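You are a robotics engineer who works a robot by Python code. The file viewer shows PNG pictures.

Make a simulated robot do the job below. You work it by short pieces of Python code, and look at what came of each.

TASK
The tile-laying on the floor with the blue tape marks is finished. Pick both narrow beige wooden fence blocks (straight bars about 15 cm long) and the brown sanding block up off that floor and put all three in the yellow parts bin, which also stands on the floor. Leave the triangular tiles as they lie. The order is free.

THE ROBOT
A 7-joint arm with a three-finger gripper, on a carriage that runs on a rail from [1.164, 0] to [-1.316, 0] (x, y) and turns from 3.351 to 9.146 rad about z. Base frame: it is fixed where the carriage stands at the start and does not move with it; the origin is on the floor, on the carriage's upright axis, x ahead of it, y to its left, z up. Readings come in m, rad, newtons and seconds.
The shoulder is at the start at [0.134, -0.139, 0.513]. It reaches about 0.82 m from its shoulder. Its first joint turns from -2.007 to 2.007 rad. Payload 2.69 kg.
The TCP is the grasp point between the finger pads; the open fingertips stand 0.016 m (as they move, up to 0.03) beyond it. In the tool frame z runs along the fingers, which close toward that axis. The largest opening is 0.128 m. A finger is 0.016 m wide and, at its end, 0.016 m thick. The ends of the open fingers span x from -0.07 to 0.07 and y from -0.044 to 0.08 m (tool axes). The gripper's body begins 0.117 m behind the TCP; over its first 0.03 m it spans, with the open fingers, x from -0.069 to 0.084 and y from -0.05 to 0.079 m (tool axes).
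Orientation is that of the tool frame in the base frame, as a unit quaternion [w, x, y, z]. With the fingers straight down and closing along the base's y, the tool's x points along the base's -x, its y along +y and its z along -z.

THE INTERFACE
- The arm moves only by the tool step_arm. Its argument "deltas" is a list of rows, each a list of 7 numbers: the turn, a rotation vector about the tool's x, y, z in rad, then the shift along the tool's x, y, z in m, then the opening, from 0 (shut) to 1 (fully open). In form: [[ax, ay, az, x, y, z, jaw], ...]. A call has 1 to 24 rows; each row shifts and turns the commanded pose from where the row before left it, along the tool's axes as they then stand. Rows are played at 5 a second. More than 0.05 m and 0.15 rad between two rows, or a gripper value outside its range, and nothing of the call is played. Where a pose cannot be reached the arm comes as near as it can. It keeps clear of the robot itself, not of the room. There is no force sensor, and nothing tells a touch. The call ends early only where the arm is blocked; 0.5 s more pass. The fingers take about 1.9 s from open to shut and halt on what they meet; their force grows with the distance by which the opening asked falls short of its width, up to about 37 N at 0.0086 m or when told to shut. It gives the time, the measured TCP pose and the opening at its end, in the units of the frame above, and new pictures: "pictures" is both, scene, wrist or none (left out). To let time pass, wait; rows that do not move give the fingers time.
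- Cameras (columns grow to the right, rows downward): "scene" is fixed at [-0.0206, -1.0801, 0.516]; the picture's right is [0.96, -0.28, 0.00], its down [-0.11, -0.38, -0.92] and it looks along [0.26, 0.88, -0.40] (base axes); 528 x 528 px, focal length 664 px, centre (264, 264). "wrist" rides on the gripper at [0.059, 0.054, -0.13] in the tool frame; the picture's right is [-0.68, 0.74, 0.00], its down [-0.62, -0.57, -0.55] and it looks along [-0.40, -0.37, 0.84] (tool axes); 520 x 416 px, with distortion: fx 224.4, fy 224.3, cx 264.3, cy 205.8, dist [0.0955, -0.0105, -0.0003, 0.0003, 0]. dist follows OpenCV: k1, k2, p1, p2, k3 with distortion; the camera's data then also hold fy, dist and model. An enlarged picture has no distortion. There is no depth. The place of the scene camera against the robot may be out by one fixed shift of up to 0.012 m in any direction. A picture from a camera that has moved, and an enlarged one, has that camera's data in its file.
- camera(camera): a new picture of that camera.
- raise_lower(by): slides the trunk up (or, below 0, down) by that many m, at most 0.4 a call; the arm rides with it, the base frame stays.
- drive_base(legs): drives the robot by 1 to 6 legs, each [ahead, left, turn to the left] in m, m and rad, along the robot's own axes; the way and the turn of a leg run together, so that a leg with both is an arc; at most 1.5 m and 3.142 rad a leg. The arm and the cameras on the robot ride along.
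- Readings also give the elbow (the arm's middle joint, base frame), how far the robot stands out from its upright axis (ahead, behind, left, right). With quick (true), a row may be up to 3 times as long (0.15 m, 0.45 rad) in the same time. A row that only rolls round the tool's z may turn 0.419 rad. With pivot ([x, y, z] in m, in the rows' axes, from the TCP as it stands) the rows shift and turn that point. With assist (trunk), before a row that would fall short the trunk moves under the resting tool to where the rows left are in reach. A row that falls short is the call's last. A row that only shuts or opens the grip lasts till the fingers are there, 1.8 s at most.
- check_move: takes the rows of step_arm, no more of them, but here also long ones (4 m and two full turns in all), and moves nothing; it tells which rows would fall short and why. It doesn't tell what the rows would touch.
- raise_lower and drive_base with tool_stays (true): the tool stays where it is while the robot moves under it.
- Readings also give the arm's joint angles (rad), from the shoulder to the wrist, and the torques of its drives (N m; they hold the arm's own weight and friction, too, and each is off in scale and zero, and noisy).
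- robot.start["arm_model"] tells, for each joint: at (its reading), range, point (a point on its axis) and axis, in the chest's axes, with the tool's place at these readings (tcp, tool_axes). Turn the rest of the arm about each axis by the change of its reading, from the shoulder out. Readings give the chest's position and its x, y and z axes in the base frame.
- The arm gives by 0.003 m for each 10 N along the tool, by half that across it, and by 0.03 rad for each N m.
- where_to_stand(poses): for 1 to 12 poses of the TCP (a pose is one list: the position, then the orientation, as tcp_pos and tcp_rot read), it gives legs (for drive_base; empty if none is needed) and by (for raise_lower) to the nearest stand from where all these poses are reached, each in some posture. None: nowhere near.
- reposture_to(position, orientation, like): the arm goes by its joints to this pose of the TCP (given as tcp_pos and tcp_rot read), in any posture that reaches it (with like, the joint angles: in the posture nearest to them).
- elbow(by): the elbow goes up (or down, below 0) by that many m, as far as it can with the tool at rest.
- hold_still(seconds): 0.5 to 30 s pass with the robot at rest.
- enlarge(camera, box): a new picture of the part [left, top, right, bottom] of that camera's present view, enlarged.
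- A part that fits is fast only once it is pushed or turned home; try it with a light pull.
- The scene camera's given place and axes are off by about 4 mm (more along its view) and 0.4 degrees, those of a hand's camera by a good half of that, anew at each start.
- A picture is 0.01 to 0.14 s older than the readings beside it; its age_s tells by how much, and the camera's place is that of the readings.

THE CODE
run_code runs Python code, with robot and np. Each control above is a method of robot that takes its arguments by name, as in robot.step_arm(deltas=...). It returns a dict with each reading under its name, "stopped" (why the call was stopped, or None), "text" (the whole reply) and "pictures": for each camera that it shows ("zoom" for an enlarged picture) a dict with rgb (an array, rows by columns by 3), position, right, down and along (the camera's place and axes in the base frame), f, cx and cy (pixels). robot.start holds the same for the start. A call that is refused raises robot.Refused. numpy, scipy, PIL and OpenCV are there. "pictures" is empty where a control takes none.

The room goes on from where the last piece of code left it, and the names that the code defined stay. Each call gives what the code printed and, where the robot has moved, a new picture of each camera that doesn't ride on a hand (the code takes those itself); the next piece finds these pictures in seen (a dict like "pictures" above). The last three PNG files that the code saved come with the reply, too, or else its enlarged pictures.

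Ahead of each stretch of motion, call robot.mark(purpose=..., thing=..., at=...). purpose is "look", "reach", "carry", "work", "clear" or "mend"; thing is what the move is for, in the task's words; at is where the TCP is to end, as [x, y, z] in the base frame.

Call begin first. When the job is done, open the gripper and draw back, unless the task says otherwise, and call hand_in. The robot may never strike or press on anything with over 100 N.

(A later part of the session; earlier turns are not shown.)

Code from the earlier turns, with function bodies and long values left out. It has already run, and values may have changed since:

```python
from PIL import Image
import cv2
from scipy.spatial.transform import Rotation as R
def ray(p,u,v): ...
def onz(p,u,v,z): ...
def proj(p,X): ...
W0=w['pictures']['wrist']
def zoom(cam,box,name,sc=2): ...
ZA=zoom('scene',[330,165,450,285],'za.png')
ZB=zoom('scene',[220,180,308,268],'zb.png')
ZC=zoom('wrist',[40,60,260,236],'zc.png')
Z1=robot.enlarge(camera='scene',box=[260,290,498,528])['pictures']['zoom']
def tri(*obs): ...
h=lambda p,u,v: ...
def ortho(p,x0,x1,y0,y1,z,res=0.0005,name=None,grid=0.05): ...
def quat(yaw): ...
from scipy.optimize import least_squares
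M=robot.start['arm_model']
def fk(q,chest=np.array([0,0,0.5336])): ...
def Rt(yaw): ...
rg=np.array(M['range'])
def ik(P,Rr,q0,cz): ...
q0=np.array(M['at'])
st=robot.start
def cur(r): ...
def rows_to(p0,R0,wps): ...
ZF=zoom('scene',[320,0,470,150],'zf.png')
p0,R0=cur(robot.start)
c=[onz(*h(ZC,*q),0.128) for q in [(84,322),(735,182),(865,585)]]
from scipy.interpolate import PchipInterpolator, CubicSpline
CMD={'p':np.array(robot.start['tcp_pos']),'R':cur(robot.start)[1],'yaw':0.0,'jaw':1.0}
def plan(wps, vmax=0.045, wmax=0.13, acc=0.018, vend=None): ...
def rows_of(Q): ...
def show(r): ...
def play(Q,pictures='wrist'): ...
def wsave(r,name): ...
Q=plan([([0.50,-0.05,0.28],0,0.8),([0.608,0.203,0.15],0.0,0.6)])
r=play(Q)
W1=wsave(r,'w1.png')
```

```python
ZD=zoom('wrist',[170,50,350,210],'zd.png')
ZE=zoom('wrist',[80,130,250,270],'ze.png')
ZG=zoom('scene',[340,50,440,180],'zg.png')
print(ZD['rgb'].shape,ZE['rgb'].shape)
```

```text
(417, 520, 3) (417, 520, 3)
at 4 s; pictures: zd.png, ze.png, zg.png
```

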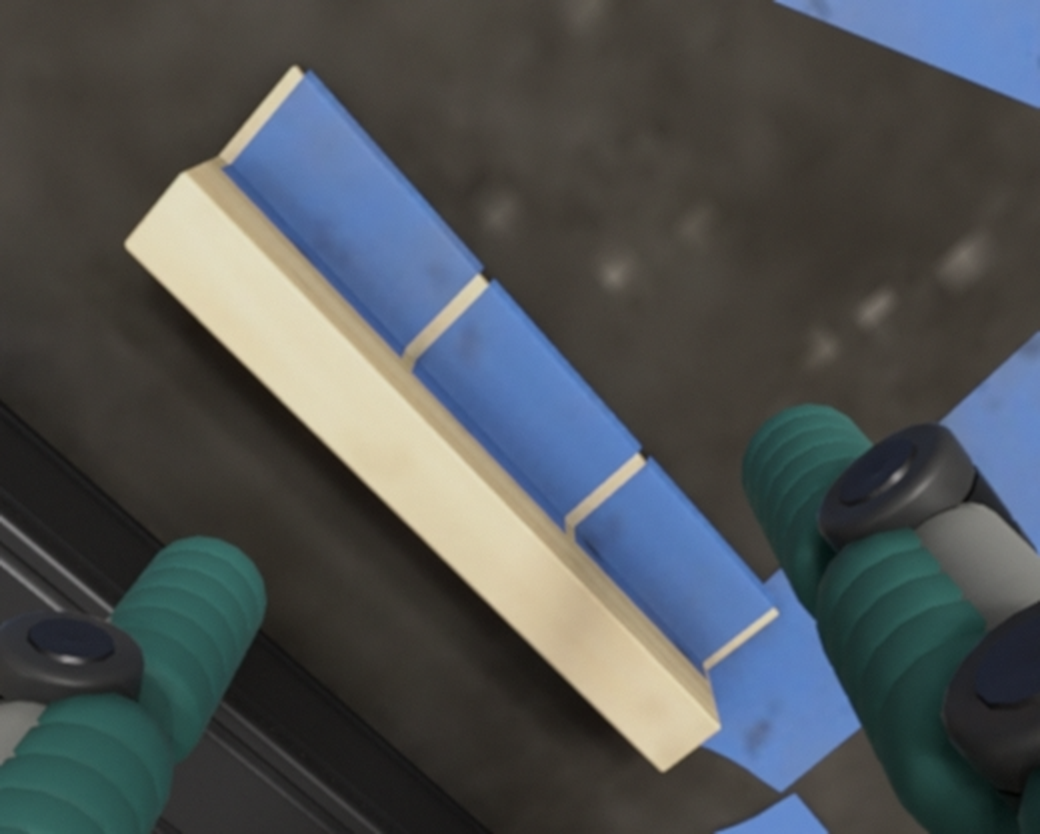

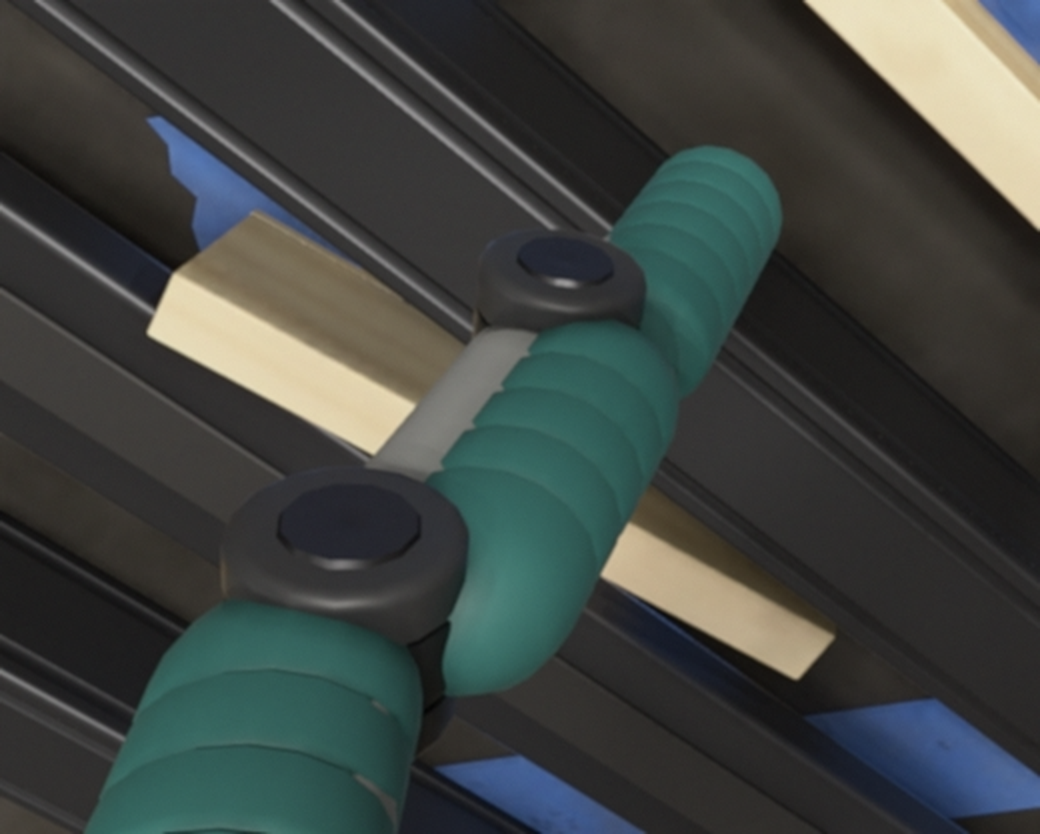

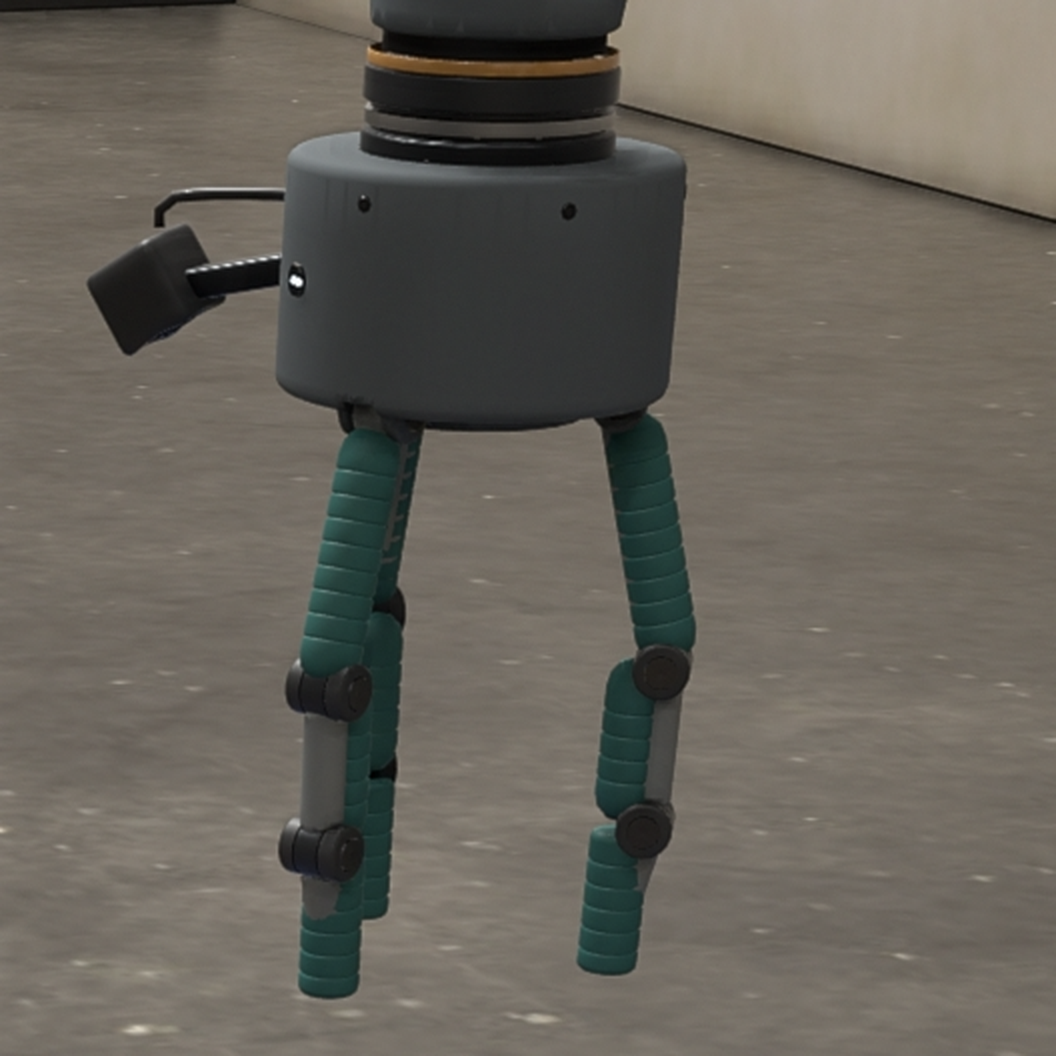

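```python
P1,R1=cur(r)
def adj(p,x):
    q=dict(p);Rr=R.from_rotvec(x[3:6]);q['position']=np.array(p['position'])+x[:3]
    for k in('right','down','along'): q[k]=Rr.apply(p[k])
    return q
pairs=[(h(ZA,107,405),h(ZD,186,172)),(h(ZA,135,428),h(ZD,124,243)),(h(ZA,700,369),h(ZD,663,773)),(h(ZA,668,347),h(ZD,721,727)),
 (h(ZA,320,622),h(ZE,174,274)),(h(ZA,362,648),h(ZE,148,333)),(h(ZA,916,541),h(ZE,797,680)),(h(ZA,870,517),h(ZE,836,635)),
 (h(ZA,68,489),h(ZD,296,65)),
 ((Z1,45,291),h(ZC,84,322)),((Z1,143,46),h(ZC,735,182)),((Z1,408,78),h(ZC,865,585)),((Z1,279,239),h(ZC,818,358)),((Z1,344,272),h(ZC,795,450)),((Z1,269,283),h(ZC,724,382)),
 (h(ZA,361,306),(W1,783/2,164/2))]
def tips(P,Rr,rad,zt): return [P+Rr.apply([rad*np.cos(np.radians(a)),rad*np.sin(np.radians(a)),zt]) for a in (90,210,330)]
p0,R0=cur(robot.start)
def res(x):
    out=[]
    for (a,b) in pairs:
        sa=(adj(a[0],x),a[1],a[2]);o1,d1=ray(*sa);o2,d2=ray(*b);n=np.cross(d1,d2);n/=np.linalg.norm(n);out.append((o1-o2)@n/0.001)
    for Z,T,uv in [(ZF,tips(p0,R0,0.072,0.016),[(238,723),(831,816),(145,859)]),(ZG,tips(P1,R1,0.0463,x[6]),[(362,913),(606,969),(329,991)])]:
        out+=list(((proj(adj(Z,x),np.array(T))*2+.5-np.array(uv))/(Z['f']*2)*1.0/0.001).ravel())
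    # tape corner on the floor
    a,b=pairs[-1];out.append(tri((adj(a[0],x),a[1],a[2]),b)[0][2]/0.001)
    return np.r_[out,x[:3]/0.008,x[3:6]/0.007]
s=least_squares(res,np.r_[np.zeros(6),0.028]);XS=s.x;print(XS,s.fun.round(1))
for a,b in pairs: print(tri((adj(a[0],XS),a[1],a[2]),b))
print('lip',[onz(*h(ZD,*q),0.002) for q in [(296,65),(220,158),(780,612),(705,668)]])
print('near bottom',onz(*h(ZE,254,212),0))
```

```text
[-0.0075 -0.0061 -0.0013  0.0006  0.0054  0.0043  0.0272] [-0.2 -0.8  1.   0.3 -0.5 -0.3  1.   0.1 -0.4 -1.6 -0.5  0.4 -1.  -0.3
  2.  -0.4  0.3  0.6 -0.4 -0.2  1.2  0.4 -0.3  0.3  0.  -0.4  0.1  0.1
  0.6 -0.9 -0.8 -0.2  0.1  0.8  0.6]
(array([0.5224, 0.1959, 0.0328]), [0.0001, 0.0001])
(array([0.5222, 0.178 , 0.0327]), [0.0004, 0.0004])
(array([0.6779, 0.1782, 0.0326]), [0.0005, 0.0005])
(array([0.6778, 0.1959, 0.0327]), [0.0002, 0.0002])
(array([0.5112, 0.043 , 0.0327]), [0.0002, 0.0002])
(array([0.5139, 0.026 , 0.0325]), [0.0001, 0.0001])
(array([0.6676, 0.0512, 0.0325]), [0.0005, 0.0005])
(array([0.6649, 0.0688, 0.0323]), [0.0001, 0.0001])
(array([0.5222, 0.2184, 0.0027]), [0.0002, 0.0002])
(array([ 0.1297, -0.5907,  0.1222]), [0.0008, 0.0008])
(array([ 0.2515, -0.3926,  0.1227]), [0.0003, 0.0003])
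(array([ 0.377 , -0.4691,  0.1225]), [0.0002, 0.0002])
(array([ 0.3151, -0.4522,  0.0181]), [0.0005, 0.0005])
(array([ 0.3356, -0.4918,  0.0189]), [0.0001, 0.0001])
(array([ 0.2923, -0.49  ,  0.0196]), [0.001, 0.001])
(array([0.6592, 0.3387, 0.0006]), [0.0002, 0.0002])
lip [array([0.522 , 0.2184, 0.002 ]), array([0.5221, 0.195 , 0.002 ]), array([0.6784, 0.2186, 0.002 ]), array([0.6779, 0.1954, 0.002 ])]
near bottom [0.5107 0.0418 0.    ]
at 4 s; pictures: none, as the robot has not moved
```

```python
def grip(j,pictures='wrist'):
    r=robot.step_arm(deltas=[[0,0,0,0,0,0,j]],pictures=pictures);CMD['jaw']=j;show(r);return r
robot.mark(purpose='reach',thing='far fence block',at=[0.600,0.181,0.040])
Q=plan([([0.6015,0.1815,0.085],0.003,0.47),([0.6015,0.181,0.041],0.003,0.45)],vend=0.01)
r=play(Q)
W2=wsave(r,'w2.png')
ortho(W2,0.48,0.72,0.0,0.26,0.0325,res=0.0003,name='o1.png');
```

```text
t 5.4 stopped None tcp [0.6008 0.1807 0.0402] err mm [-0.7 -0.3 -0.8] rot err [-0.004  0.004  0.003] w 0.0573 
 q [-0.108, -0.297, 1.504, 1.199, -0.136, 0.513, 0.274] tau [0.47, 0.44, -17.58, -2.74, 0.08, -0.08, -0.02] chest [-0.0001, -0.0001, 0.5336]
at 5 s; pictures: scene, w2.png, o1.png
```

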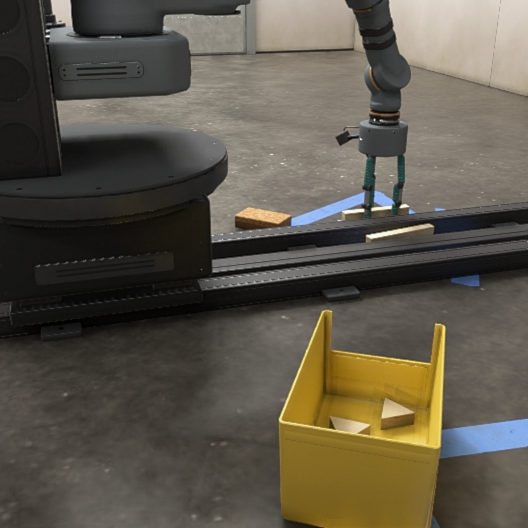

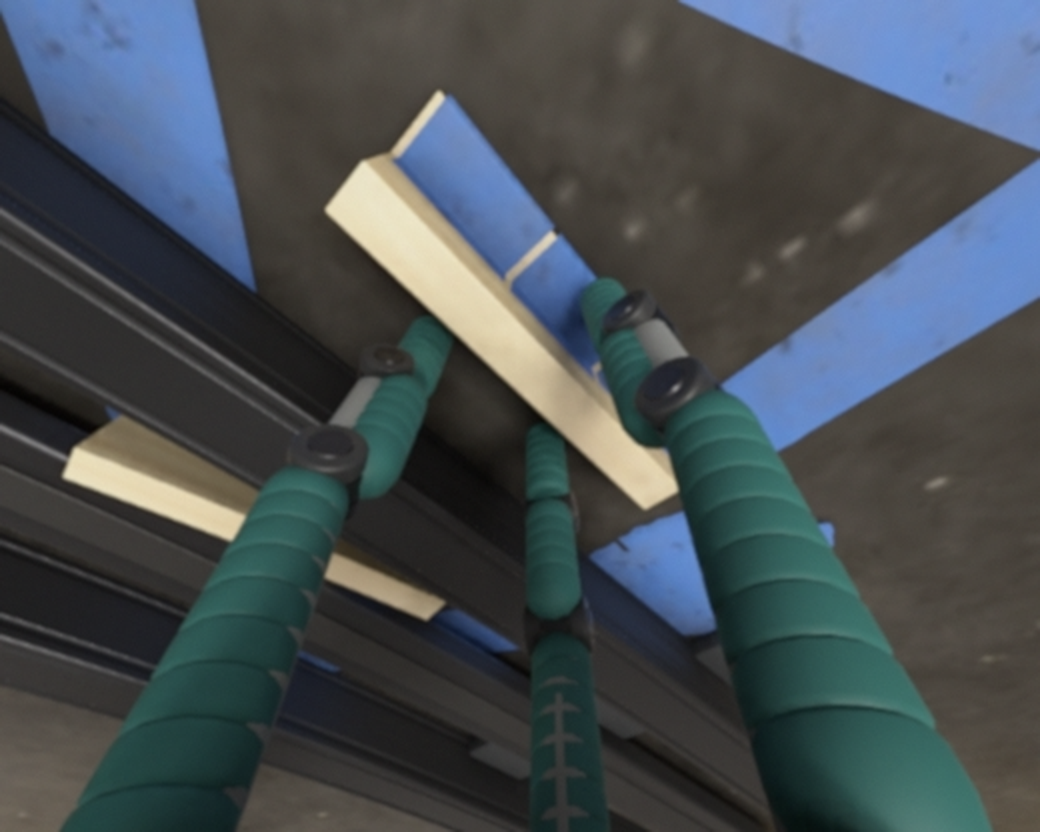

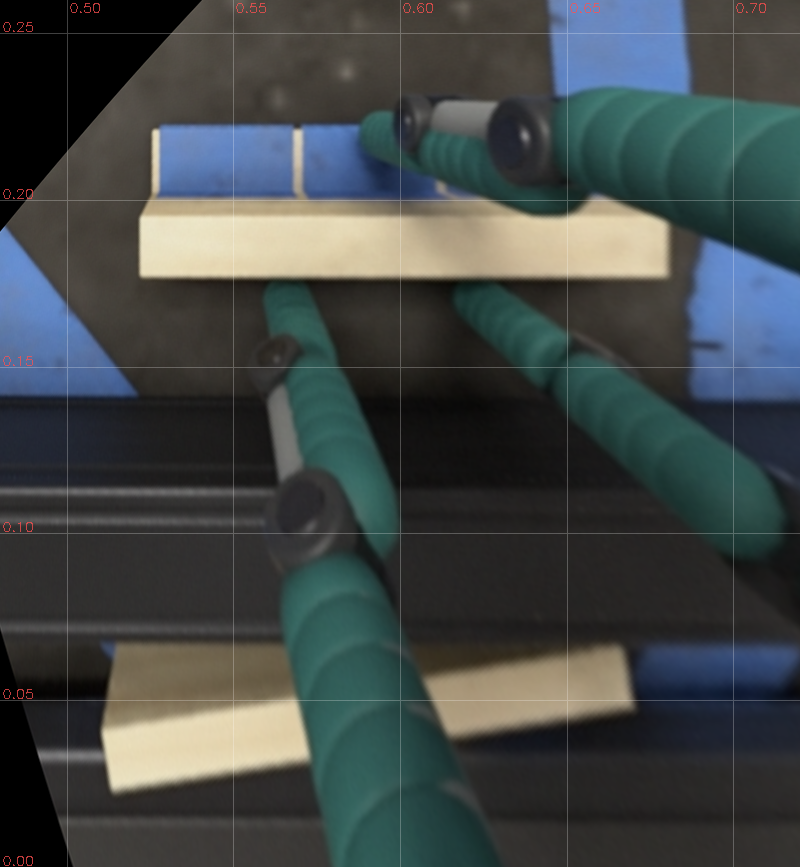

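```python
r=grip(0.0)
W3=wsave(r,'w3.png')
if 0.02<r['gripper_width']<0.04:
    robot.mark(purpose='carry',thing='far fence block',at=[0.225,-0.54,0.06])
    Q=plan([([0.6005,0.178,0.095],0.003,0),([0.56,0.09,0.17],0.12,0)])
    r=play(Q)
    W4=wsave(r,'w4.png')
    ZH=zoom('scene',[330,130,450,250],'zh.png')
```

```text
t 6.6 stopped None tcp [0.6009 0.1807 0.0404] err mm [-0.6 -0.3 -0.6] rot err [-0.004  0.004  0.003] w 0.0288 
 q [-0.106, -0.298, 1.504, 1.201, -0.133, 0.511, 0.272] tau [0.24, 0.61, -17.21, -3.02, -0.06, 0.02, -0.09] chest [-0.0001, -0.0001, 0.5336]
t 8.4 stopped None tcp [0.5571 0.0884 0.1687] err mm [-2.9 -1.6 -1.3] rot err [-0.     0.002  0.   ] w 0.0288 
 q [0.11, -0.412, 0.984, 1.871, -0.087, 0.333, 0.101] tau [-0.28, 1.06, -15.04, -2.58, -0.09, 0.08, -0.02] chest [-0.0001, -0.0001, 0.5336]
at 8 s; pictures: scene, w3.png, w4.png, zh.png
```

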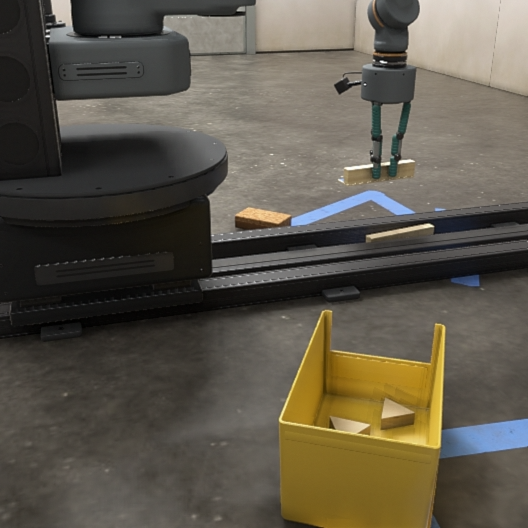

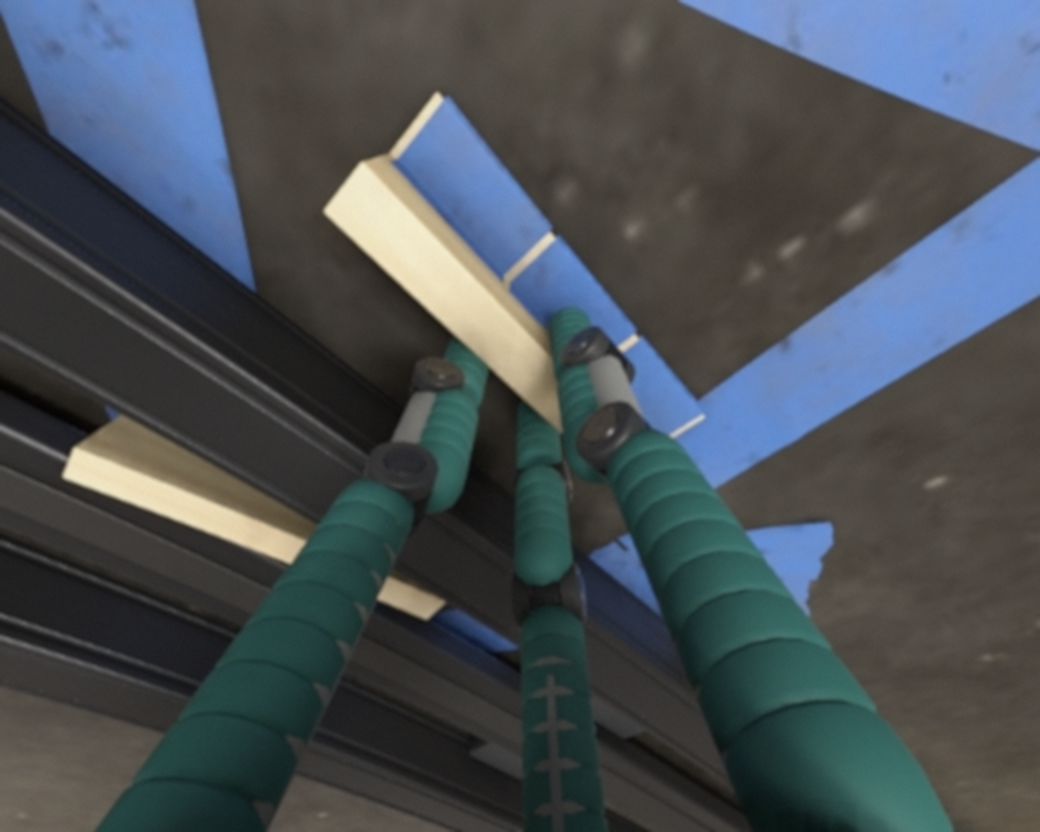

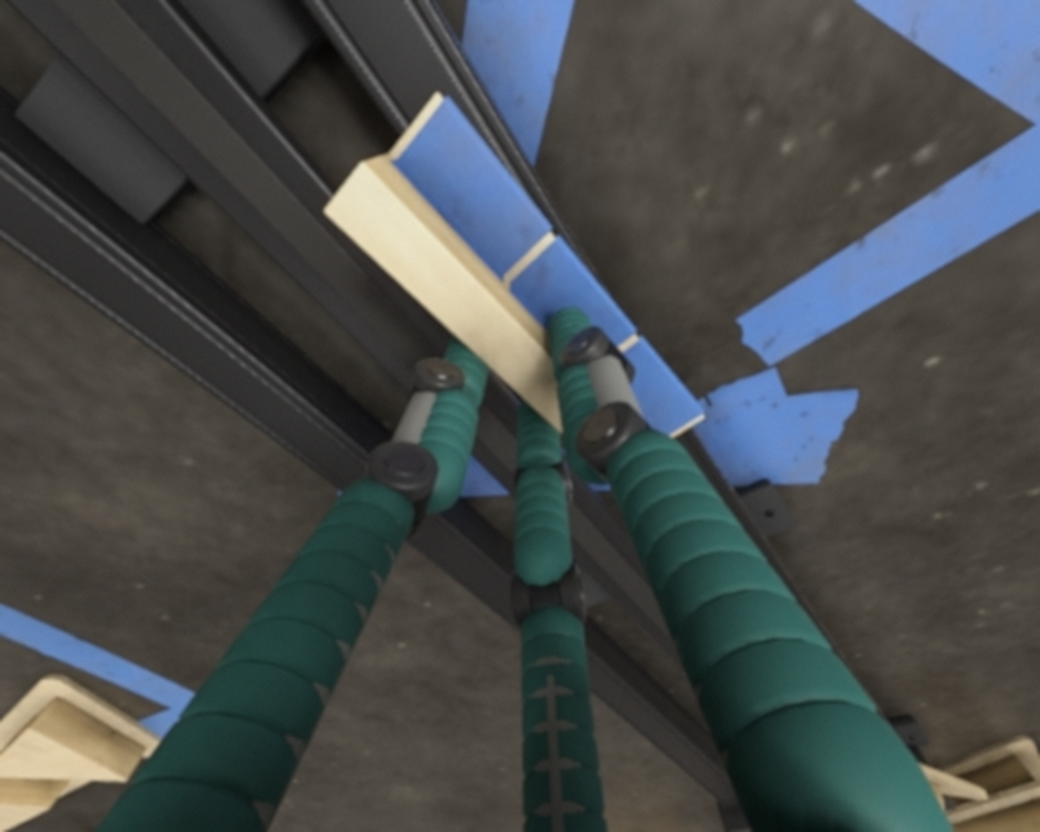

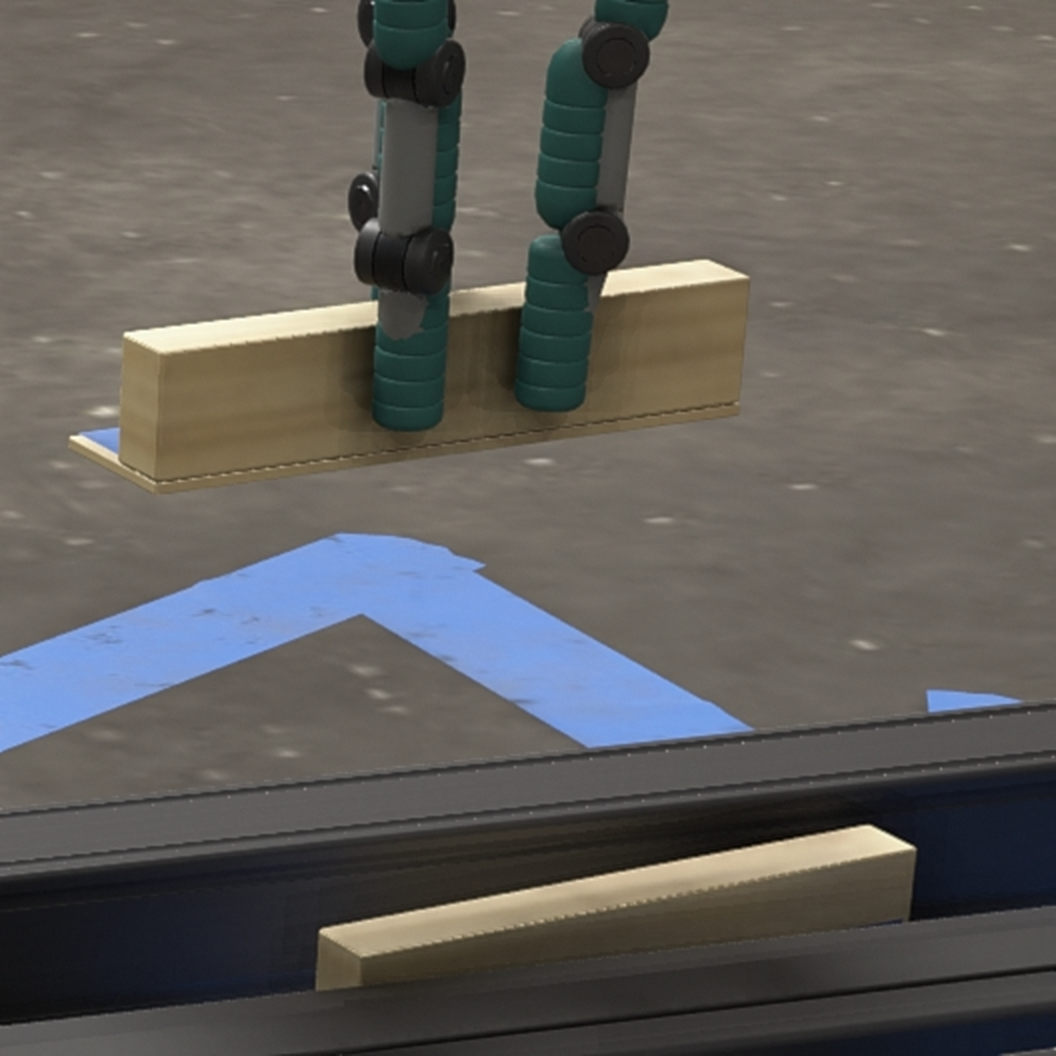

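```python
BC=np.array([0.2534,-0.5299]);BY=np.radians(58.4);U=np.array([np.cos(BY),np.sin(BY)]);V=np.array([U[1],-U[0]])
def B(u,v,z): return np.r_[BC+u*U+v*V,z]
def toB(X): return np.array([(X[:2]-BC)@U,(X[:2]-BC)@V,X[2]])
Q=plan([([0.42,-0.24,0.235],0.6,0),(B(-0.014,-0.0173,0.20),BY,0)])
print(len(Q),robot.check_move(deltas=rows_of(Q))['text'])
r=play(Q)
W5=wsave(r,'w5.png')
def orthoB(p,z,name,res=0.0003,ur=(-0.16,0.16),vr=(-0.12,0.12)):
    vs=np.arange(vr[0],vr[1],res);us=np.arange(ur[1],ur[0],-res);Vv,Uu=np.meshgrid(vs,us)
    P=np.c_[BC+Uu.reshape(-1,1)*U+Vv.reshape(-1,1)*V,np.full(Uu.size,z)]
    uv=proj(p,P).astype(np.float32)
    im=np.ascontiguousarray(cv2.remap(p['rgb'],uv[:,0].reshape(Uu.shape),uv[:,1].reshape(Uu.shape),cv2.INTER_CUBIC));ov=im.copy()
    for g in np.arange(-0.16,0.161,0.02):
        x=int(round((g-vr[0])/res));y=int(round((ur[1]-g)/res))
        cv2.line(ov,(x,0),(x,im.shape[0]),(255,255,255),1);cv2.line(ov,(0,y),(im.shape[1],y),(255,255,255),1)
        cv2.putText(im,'%.2f'%g,(x+2,12),0,0.4,(255,60,60),1);cv2.putText(im,'%.2f'%g,(2,y-2),0,0.4,(255,60,60),1)
    Image.fromarray(cv2.addWeighted(im,0.75,ov,0.25,0)).save(name)
orthoB(W5,0.1225,'o1.png');orthoB(W5,0.019,'o2.png')
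```

```text
19 every row is in reach
t 12.8 stopped None tcp [ 0.2298 -0.5326  0.2008] err mm [-1.5  0.2  0.8] rot err [-0.003 -0.002 -0.003] w 0.0027 
 q [1.382, -0.168, 0.97, 1.655, -0.154, 0.595, -2.382] tau [-0.08, 0.46, -15.92, -3.68, -0.06, 0.08, -0.11] chest [-0.0001, -0.0001, 0.5336]
at 13 s; pictures: scene, w5.png, o1.png, o2.png
```

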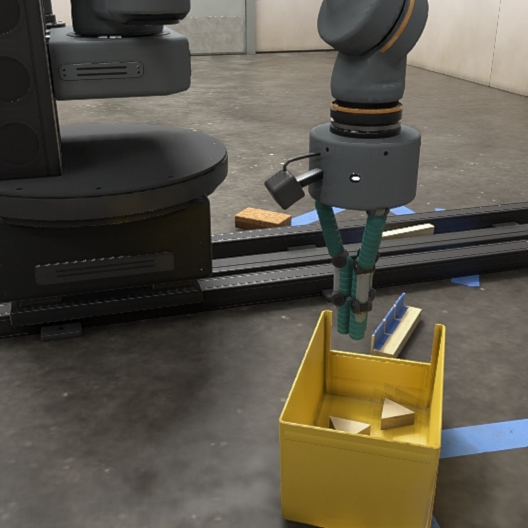

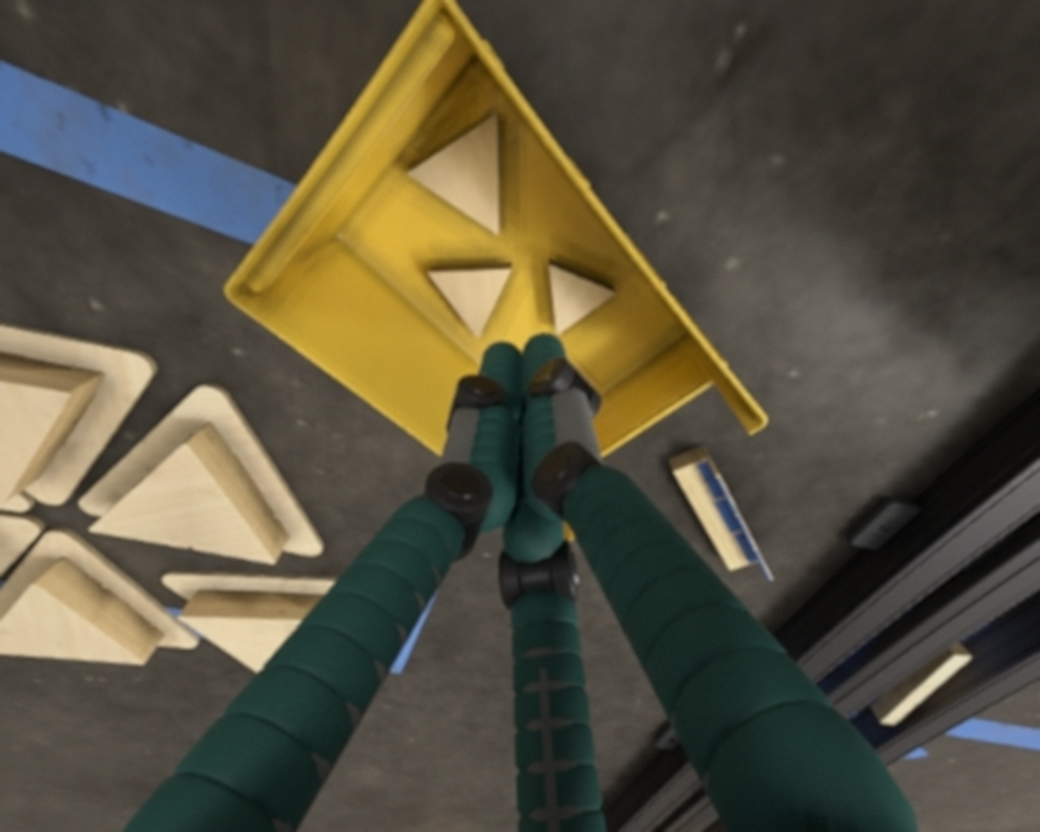

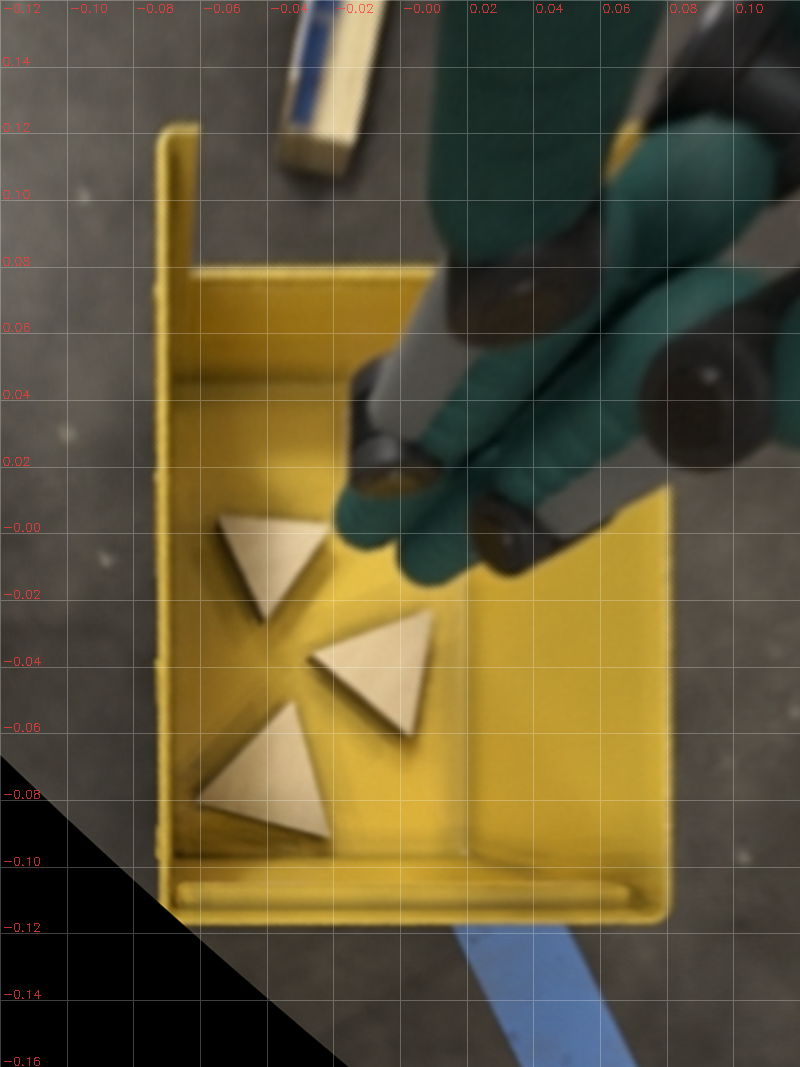

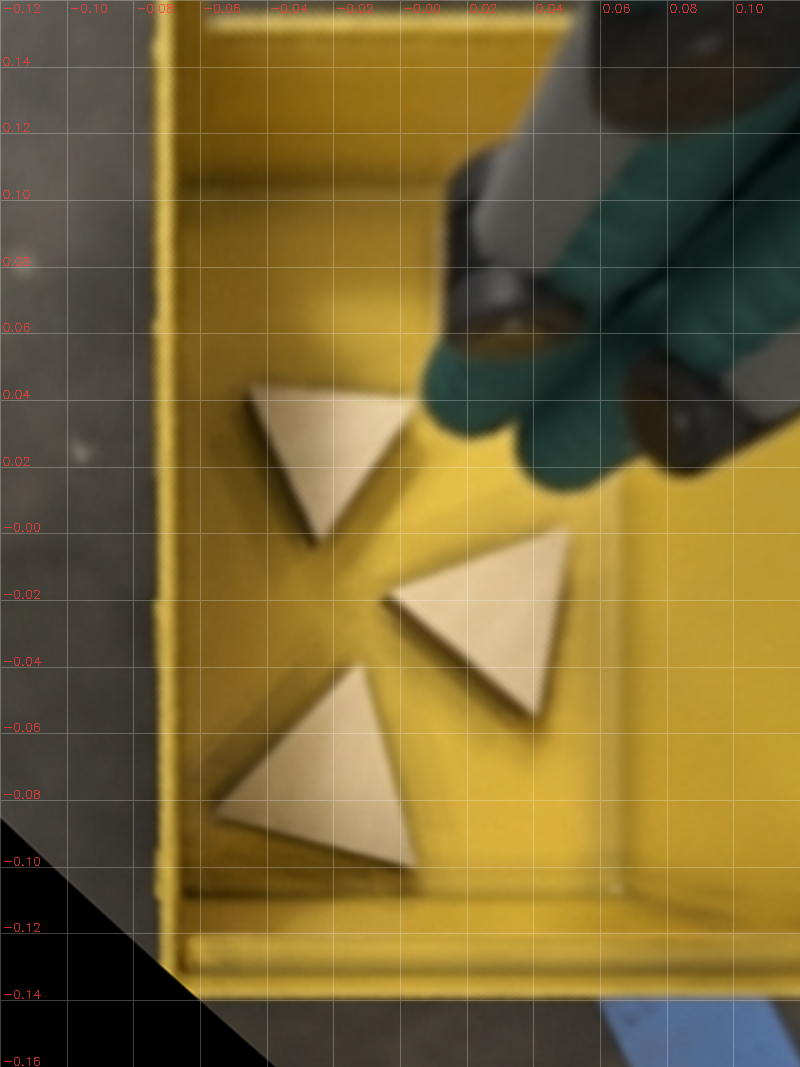

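```python
ZI=zoom('wrist',[305,205,425,301],'zi.png')
ZJ=zoom('scene',[350,280,440,370],'zj.png')
ZK=zoom('wrist',[100,0,400,240],'zk.png')
ZL=robot.enlarge(camera='wrist',box=[380,270,520,382])['pictures']['zoom']
```

```text
at 13 s; pictures: zi.png, zj.png, zk.png
```

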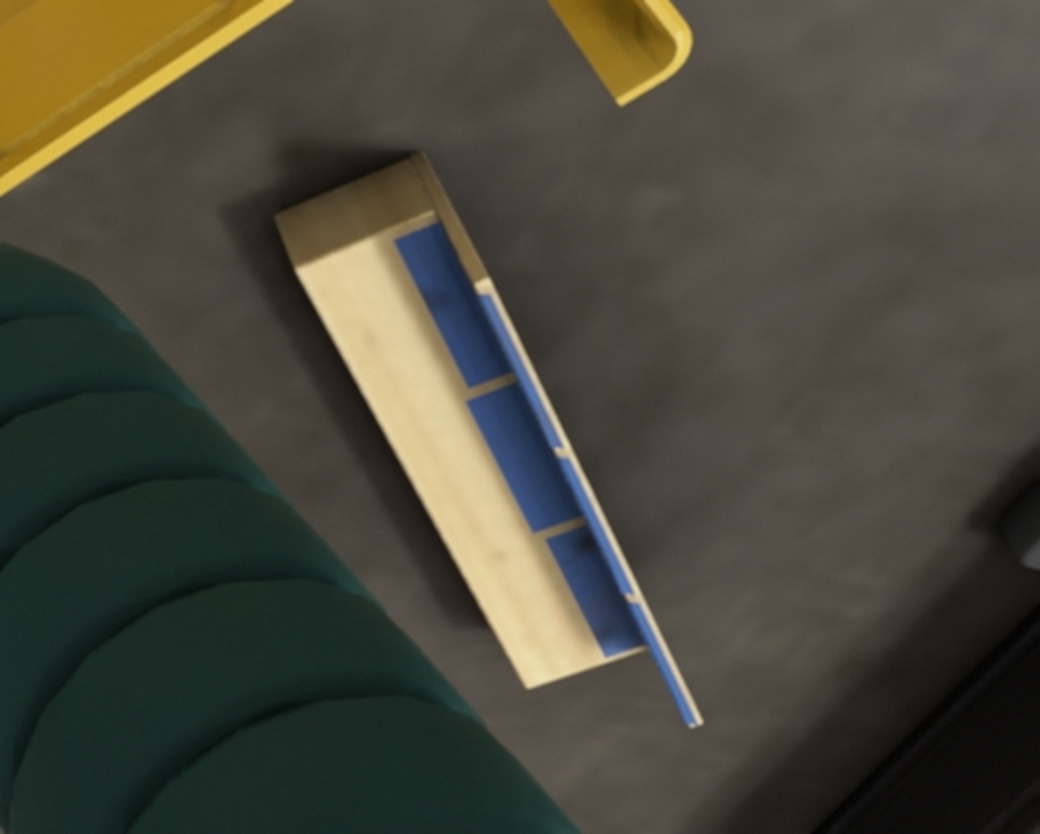

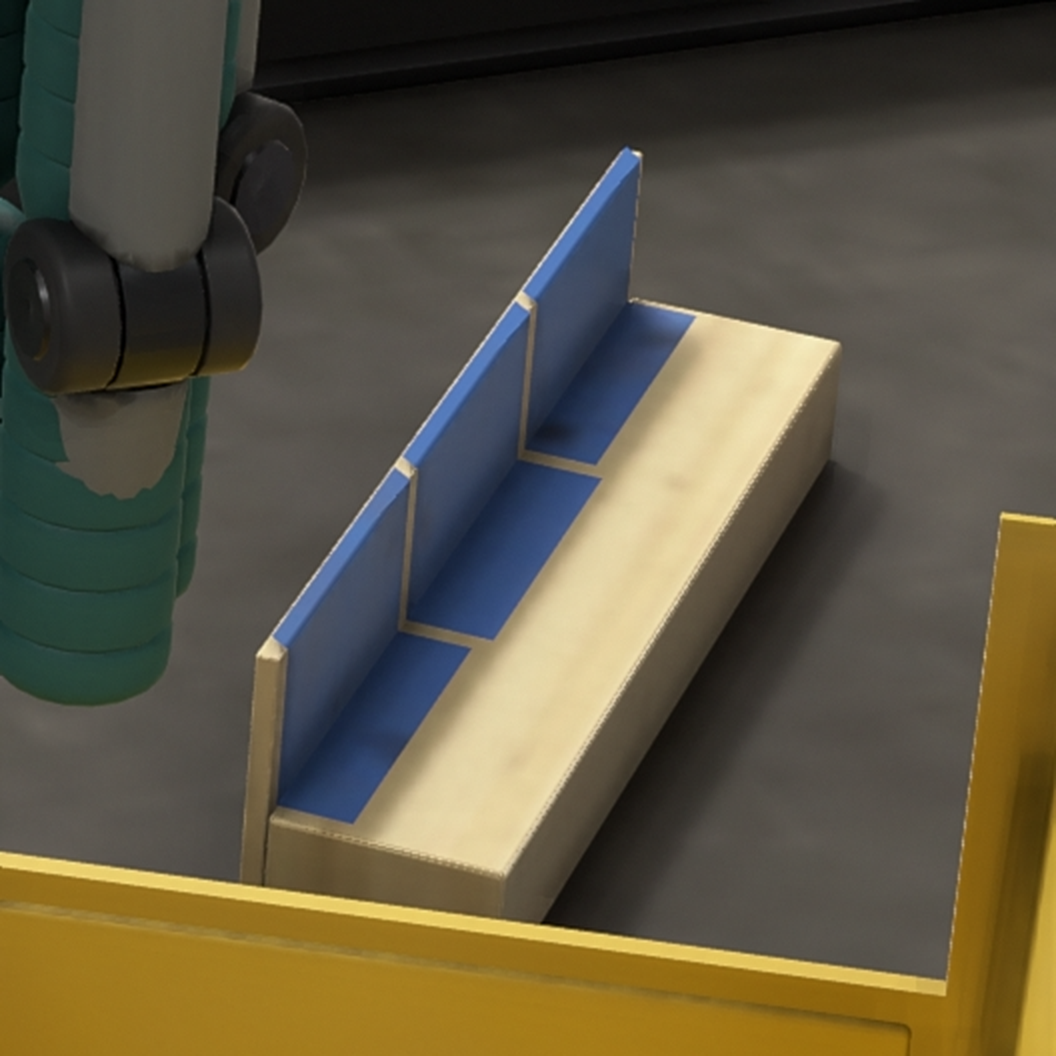

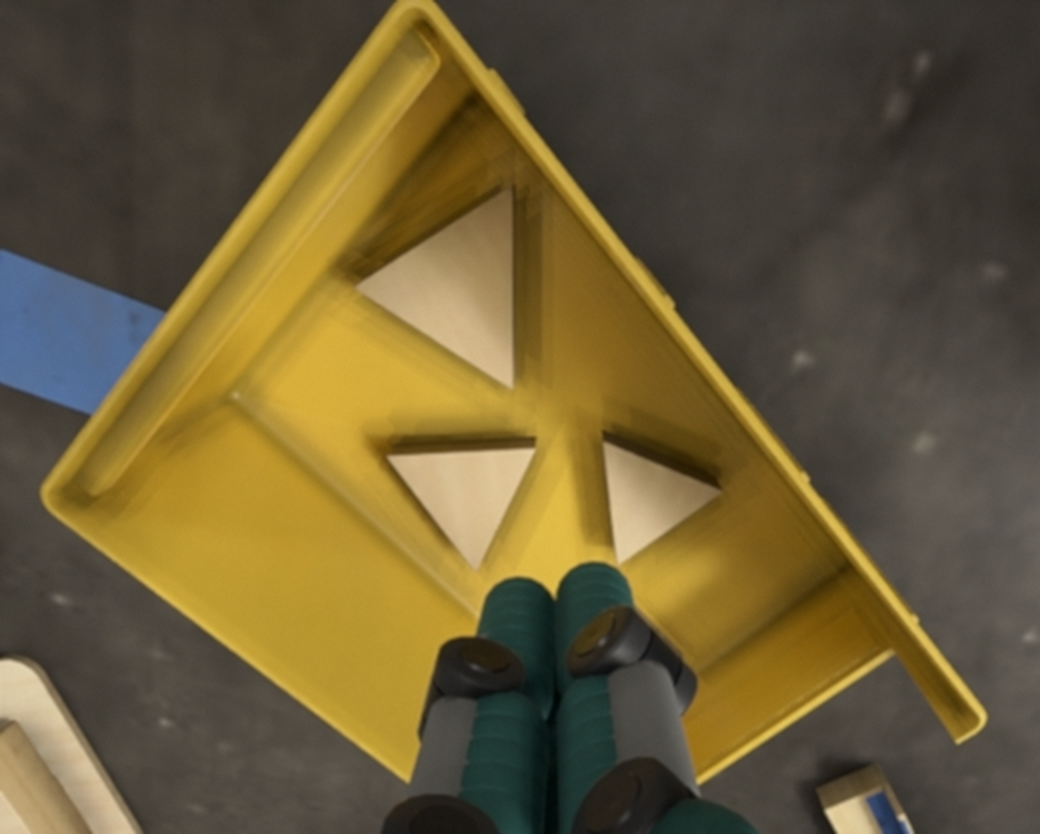

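```python
sA=lambda Z,u,v:(adj(Z,XS),(u-.5)/2,(v-.5)/2)
print('fallen')
for a,b in [((503,876),(297,270)),((841,342),(528,689)),((256,657),(487,279)),((641,152),(695,727))]:
    print(tri(sA(ZJ,*a),h(ZI,*b)))
print('bin')
for a,b in [((751,214),(959,744)),((783,197),(892,650))]:
    X,e=tri(h(ZC,*a),h(ZK,*b));print(toB(X),e)
Z1a=adj(Z1,XS)
for a,b in [((404,350),(40,495)),((160,47),(959,744)),((157,135),(892,650))]:
    X,e=tri((Z1a,*a),h(ZK,*b));print(toB(X),e)
print('offcuts')
for a,b in [((351,278),(511,188)),((497,358),(513,388)),((388,418),(357,288)),((553,366),(535,447)),((636,472),(476,569)),((645,243),(720,490)),((566,316),(605,440)),((677,360),(619,565))]:
    X,e=tri(h(ZC,*a),h(ZK,*b));print(toB(X),e)
print('floor corner',toB(onz(*h(ZK,234,397),0.003)),toB(onz(*h(ZK,476,95),0.003)),toB(onz(*h(ZK,845,567),0.003)))
for z in (0.1225,0.126):
    print('rim',z,[toB(onz(*h(ZK,*q),z)) for q in [(405,778),(200,622),(600,215),(900,620),(250,200)]])
print('sand',[onz(*sA(ZB,*q),0.03) for q in [(175,425),(343,328),(860,422),(700,530)]],onz(*sA(ZB,181,570),0))
```

```text
fallen
(array([ 0.3766, -0.3546,  0.0157]), [0.0028, 0.0028])
(array([ 0.4804, -0.2457,  0.0189]), [0.0025, 0.0025])
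(array([ 0.3527, -0.3323,  0.0378]), [0.0027, 0.0027])
(array([ 0.4593, -0.2238,  0.0406]), [0.0023, 0.0023])
bin
[ 0.1189 -0.0628  0.1266] [0.0015, 0.0015]
[ 0.1166 -0.0606  0.0695] [0.0, 0.0]
[-0.116   0.0779  0.1224] [0.0007, 0.0007]
[ 0.1235 -0.0628  0.1205] [0.0021, 0.0021]
[ 0.1195 -0.062   0.0642] [0.0018, 0.0018]
offcuts
[-0.0831 -0.0578  0.0225] [0.0017, 0.0017]
[-0.039  -0.0147  0.0216] [0.0015, 0.0015]
[-0.098   0.0007  0.0243] [0.0018, 0.0018]
[-0.0177 -0.0058  0.019 ] [0.002, 0.002]
[0.0009 0.0461 0.0233] [0.0014, 0.0014]
[ 0.0429 -0.0473  0.0207] [0.0015, 0.0015]
[-0.002  -0.0263  0.0206] [0.0009, 0.0009]
[0.039  0.001  0.0238] [0.002, 0.002]
floor corner [-0.1081  0.0727  0.003 ] [-0.1094 -0.0647  0.003 ] [ 0.1141 -0.0637  0.003 ]
rim 0.1225 [array([0.0127, 0.0796, 0.1225]), array([-0.0657,  0.0798,  0.1225]), array([-0.0629, -0.0726,  0.1225]), array([ 0.071 , -0.07  ,  0.1225]), array([-0.1171, -0.0179,  0.1225])]
rim 0.126 [array([0.0112, 0.0771, 0.126 ]), array([-0.0658,  0.0772,  0.126 ]), array([-0.063 , -0.0726,  0.126 ]), array([ 0.0686, -0.07  ,  0.126 ]), array([-0.1163, -0.0189,  0.126 ])]
sand [array([0.2908, 0.2452, 0.03  ]), array([0.3341, 0.2887, 0.03  ]), array([0.4102, 0.21  , 0.03  ]), array([0.3655, 0.1647, 0.03  ])] [0.2924 0.25   0.    ]
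at 13 s; pictures: none, as the robot has not moved
```

```python
Q=plan([([0.43,-0.31,0.195],np.radians(42),0.35),([0.52,-0.03,0.18],np.radians(28),0.7),([0.455,0.18,0.16],np.radians(17),0.95),([0.362,0.237,0.13],np.radians(13.5),1.0)],vmax=0.048)
print(len(Q),robot.check_move(deltas=rows_of(Q))['text'])
robot.mark(purpose='reach',thing='sanding block',at=[0.3595,0.236,0.034])
r=play(Q)
W6=wsave(r,'w6.png')
ortho(W6,0.24,0.48,0.1,0.34,0.032,res=0.00025,name='o1.png',grid=0.02);
```

```text
23 every row is in reach
t 18.0 stopped None tcp [0.3593 0.2369 0.1275] err mm [-2.7 -0.1 -2.5] rot err [-0.002 -0.002 -0.005] w 0.128 
 q [0.026, -1.065, 0.955, 2.222, 0.047, -0.038, 0.777] tau [0.2, 0.22, -12.97, -0.91, -0.07, 0.06, -0.06] chest [-0.0004, 0.0007, 0.5054]
at 18 s; pictures: scene, w6.png, o1.png
```

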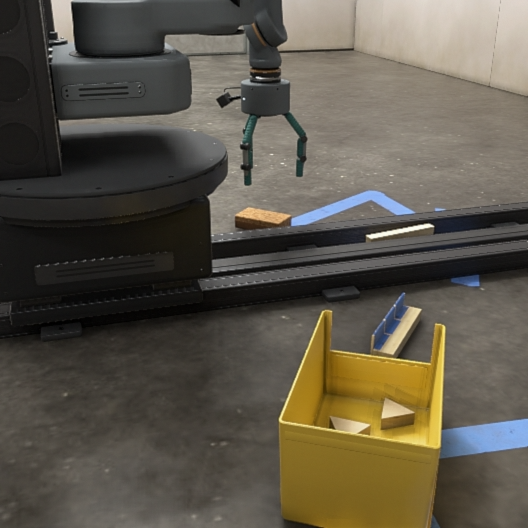

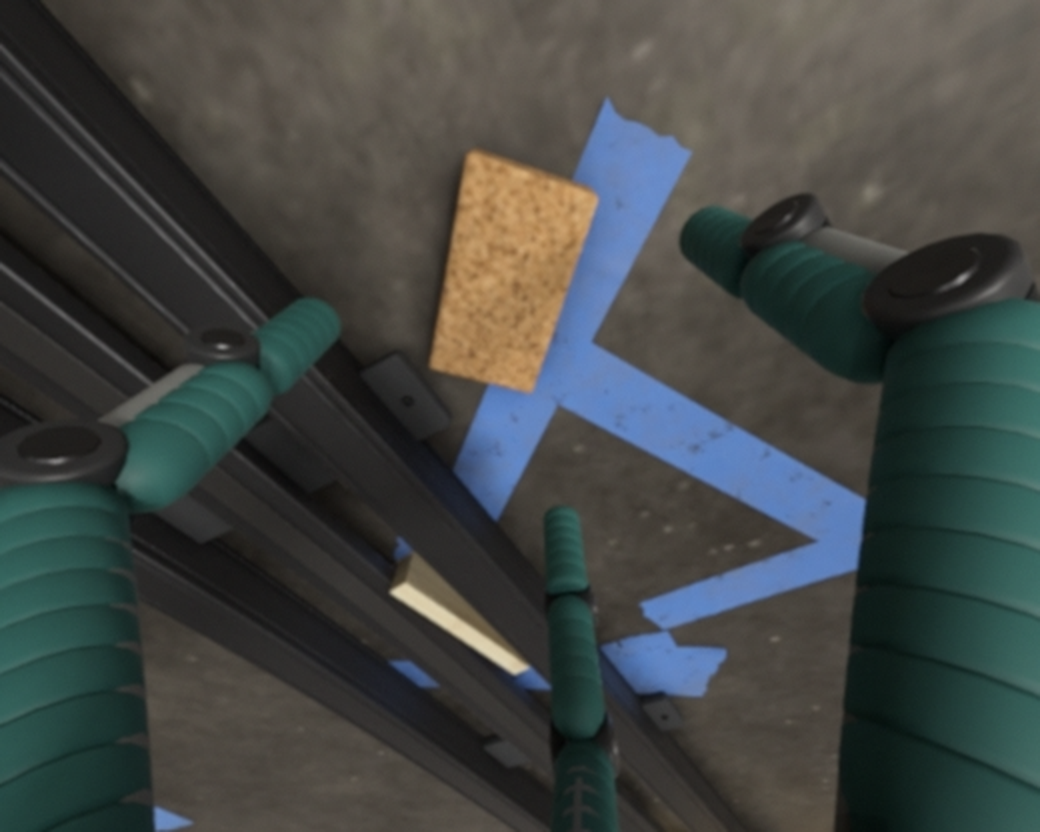

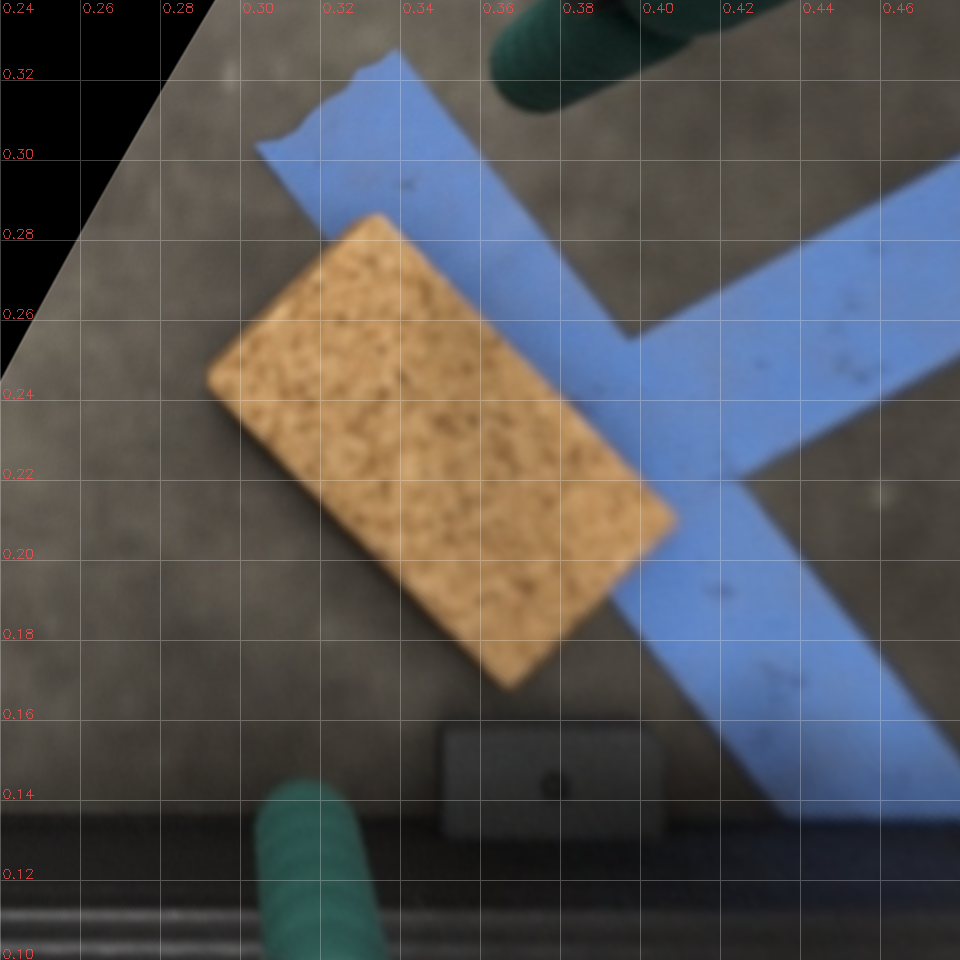

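```python
ys=np.radians(14.5)
r=play(plan([([0.3612,0.2367,0.035],ys,1.0)],vend=0.01))
p,_=cur(r)
if np.linalg.norm(p-[0.3597,0.2367,0.0335])<0.004:
    r=grip(0.0)
W7=wsave(r,'w7.png')
ZM=zoom('scene',[210,140,330,260],'zm.png')
```

```text
t 19.5 stopped None tcp [0.3593 0.2383 0.0341] err mm [-1.9  1.6 -0.9] rot err [ 0.002  0.002 -0.004] w 0.128 
 q [-0.023, -0.995, 1.326, 2.023, 0.051, -0.241, 0.843] tau [-0.17, 0.34, -13.67, 0.23, 0.06, -0.12, -0.04] chest [-0.0001, -0.0003, 0.5135]
t 20.8 stopped None tcp [0.3598 0.2352 0.0349] err mm [-1.4 -1.5 -0.1] rot err [0.002 0.002 0.004] w 0.086 
 q [-0.023, -0.997, 1.325, 2.026, 0.049, -0.243, 0.836] tau [0.04, 0.6, -13.61, 0.21, -0.02, -0.07, -0.06] chest [-0.0001, -0.0003, 0.5134]
at 21 s; pictures: scene, w7.png, zm.png
```

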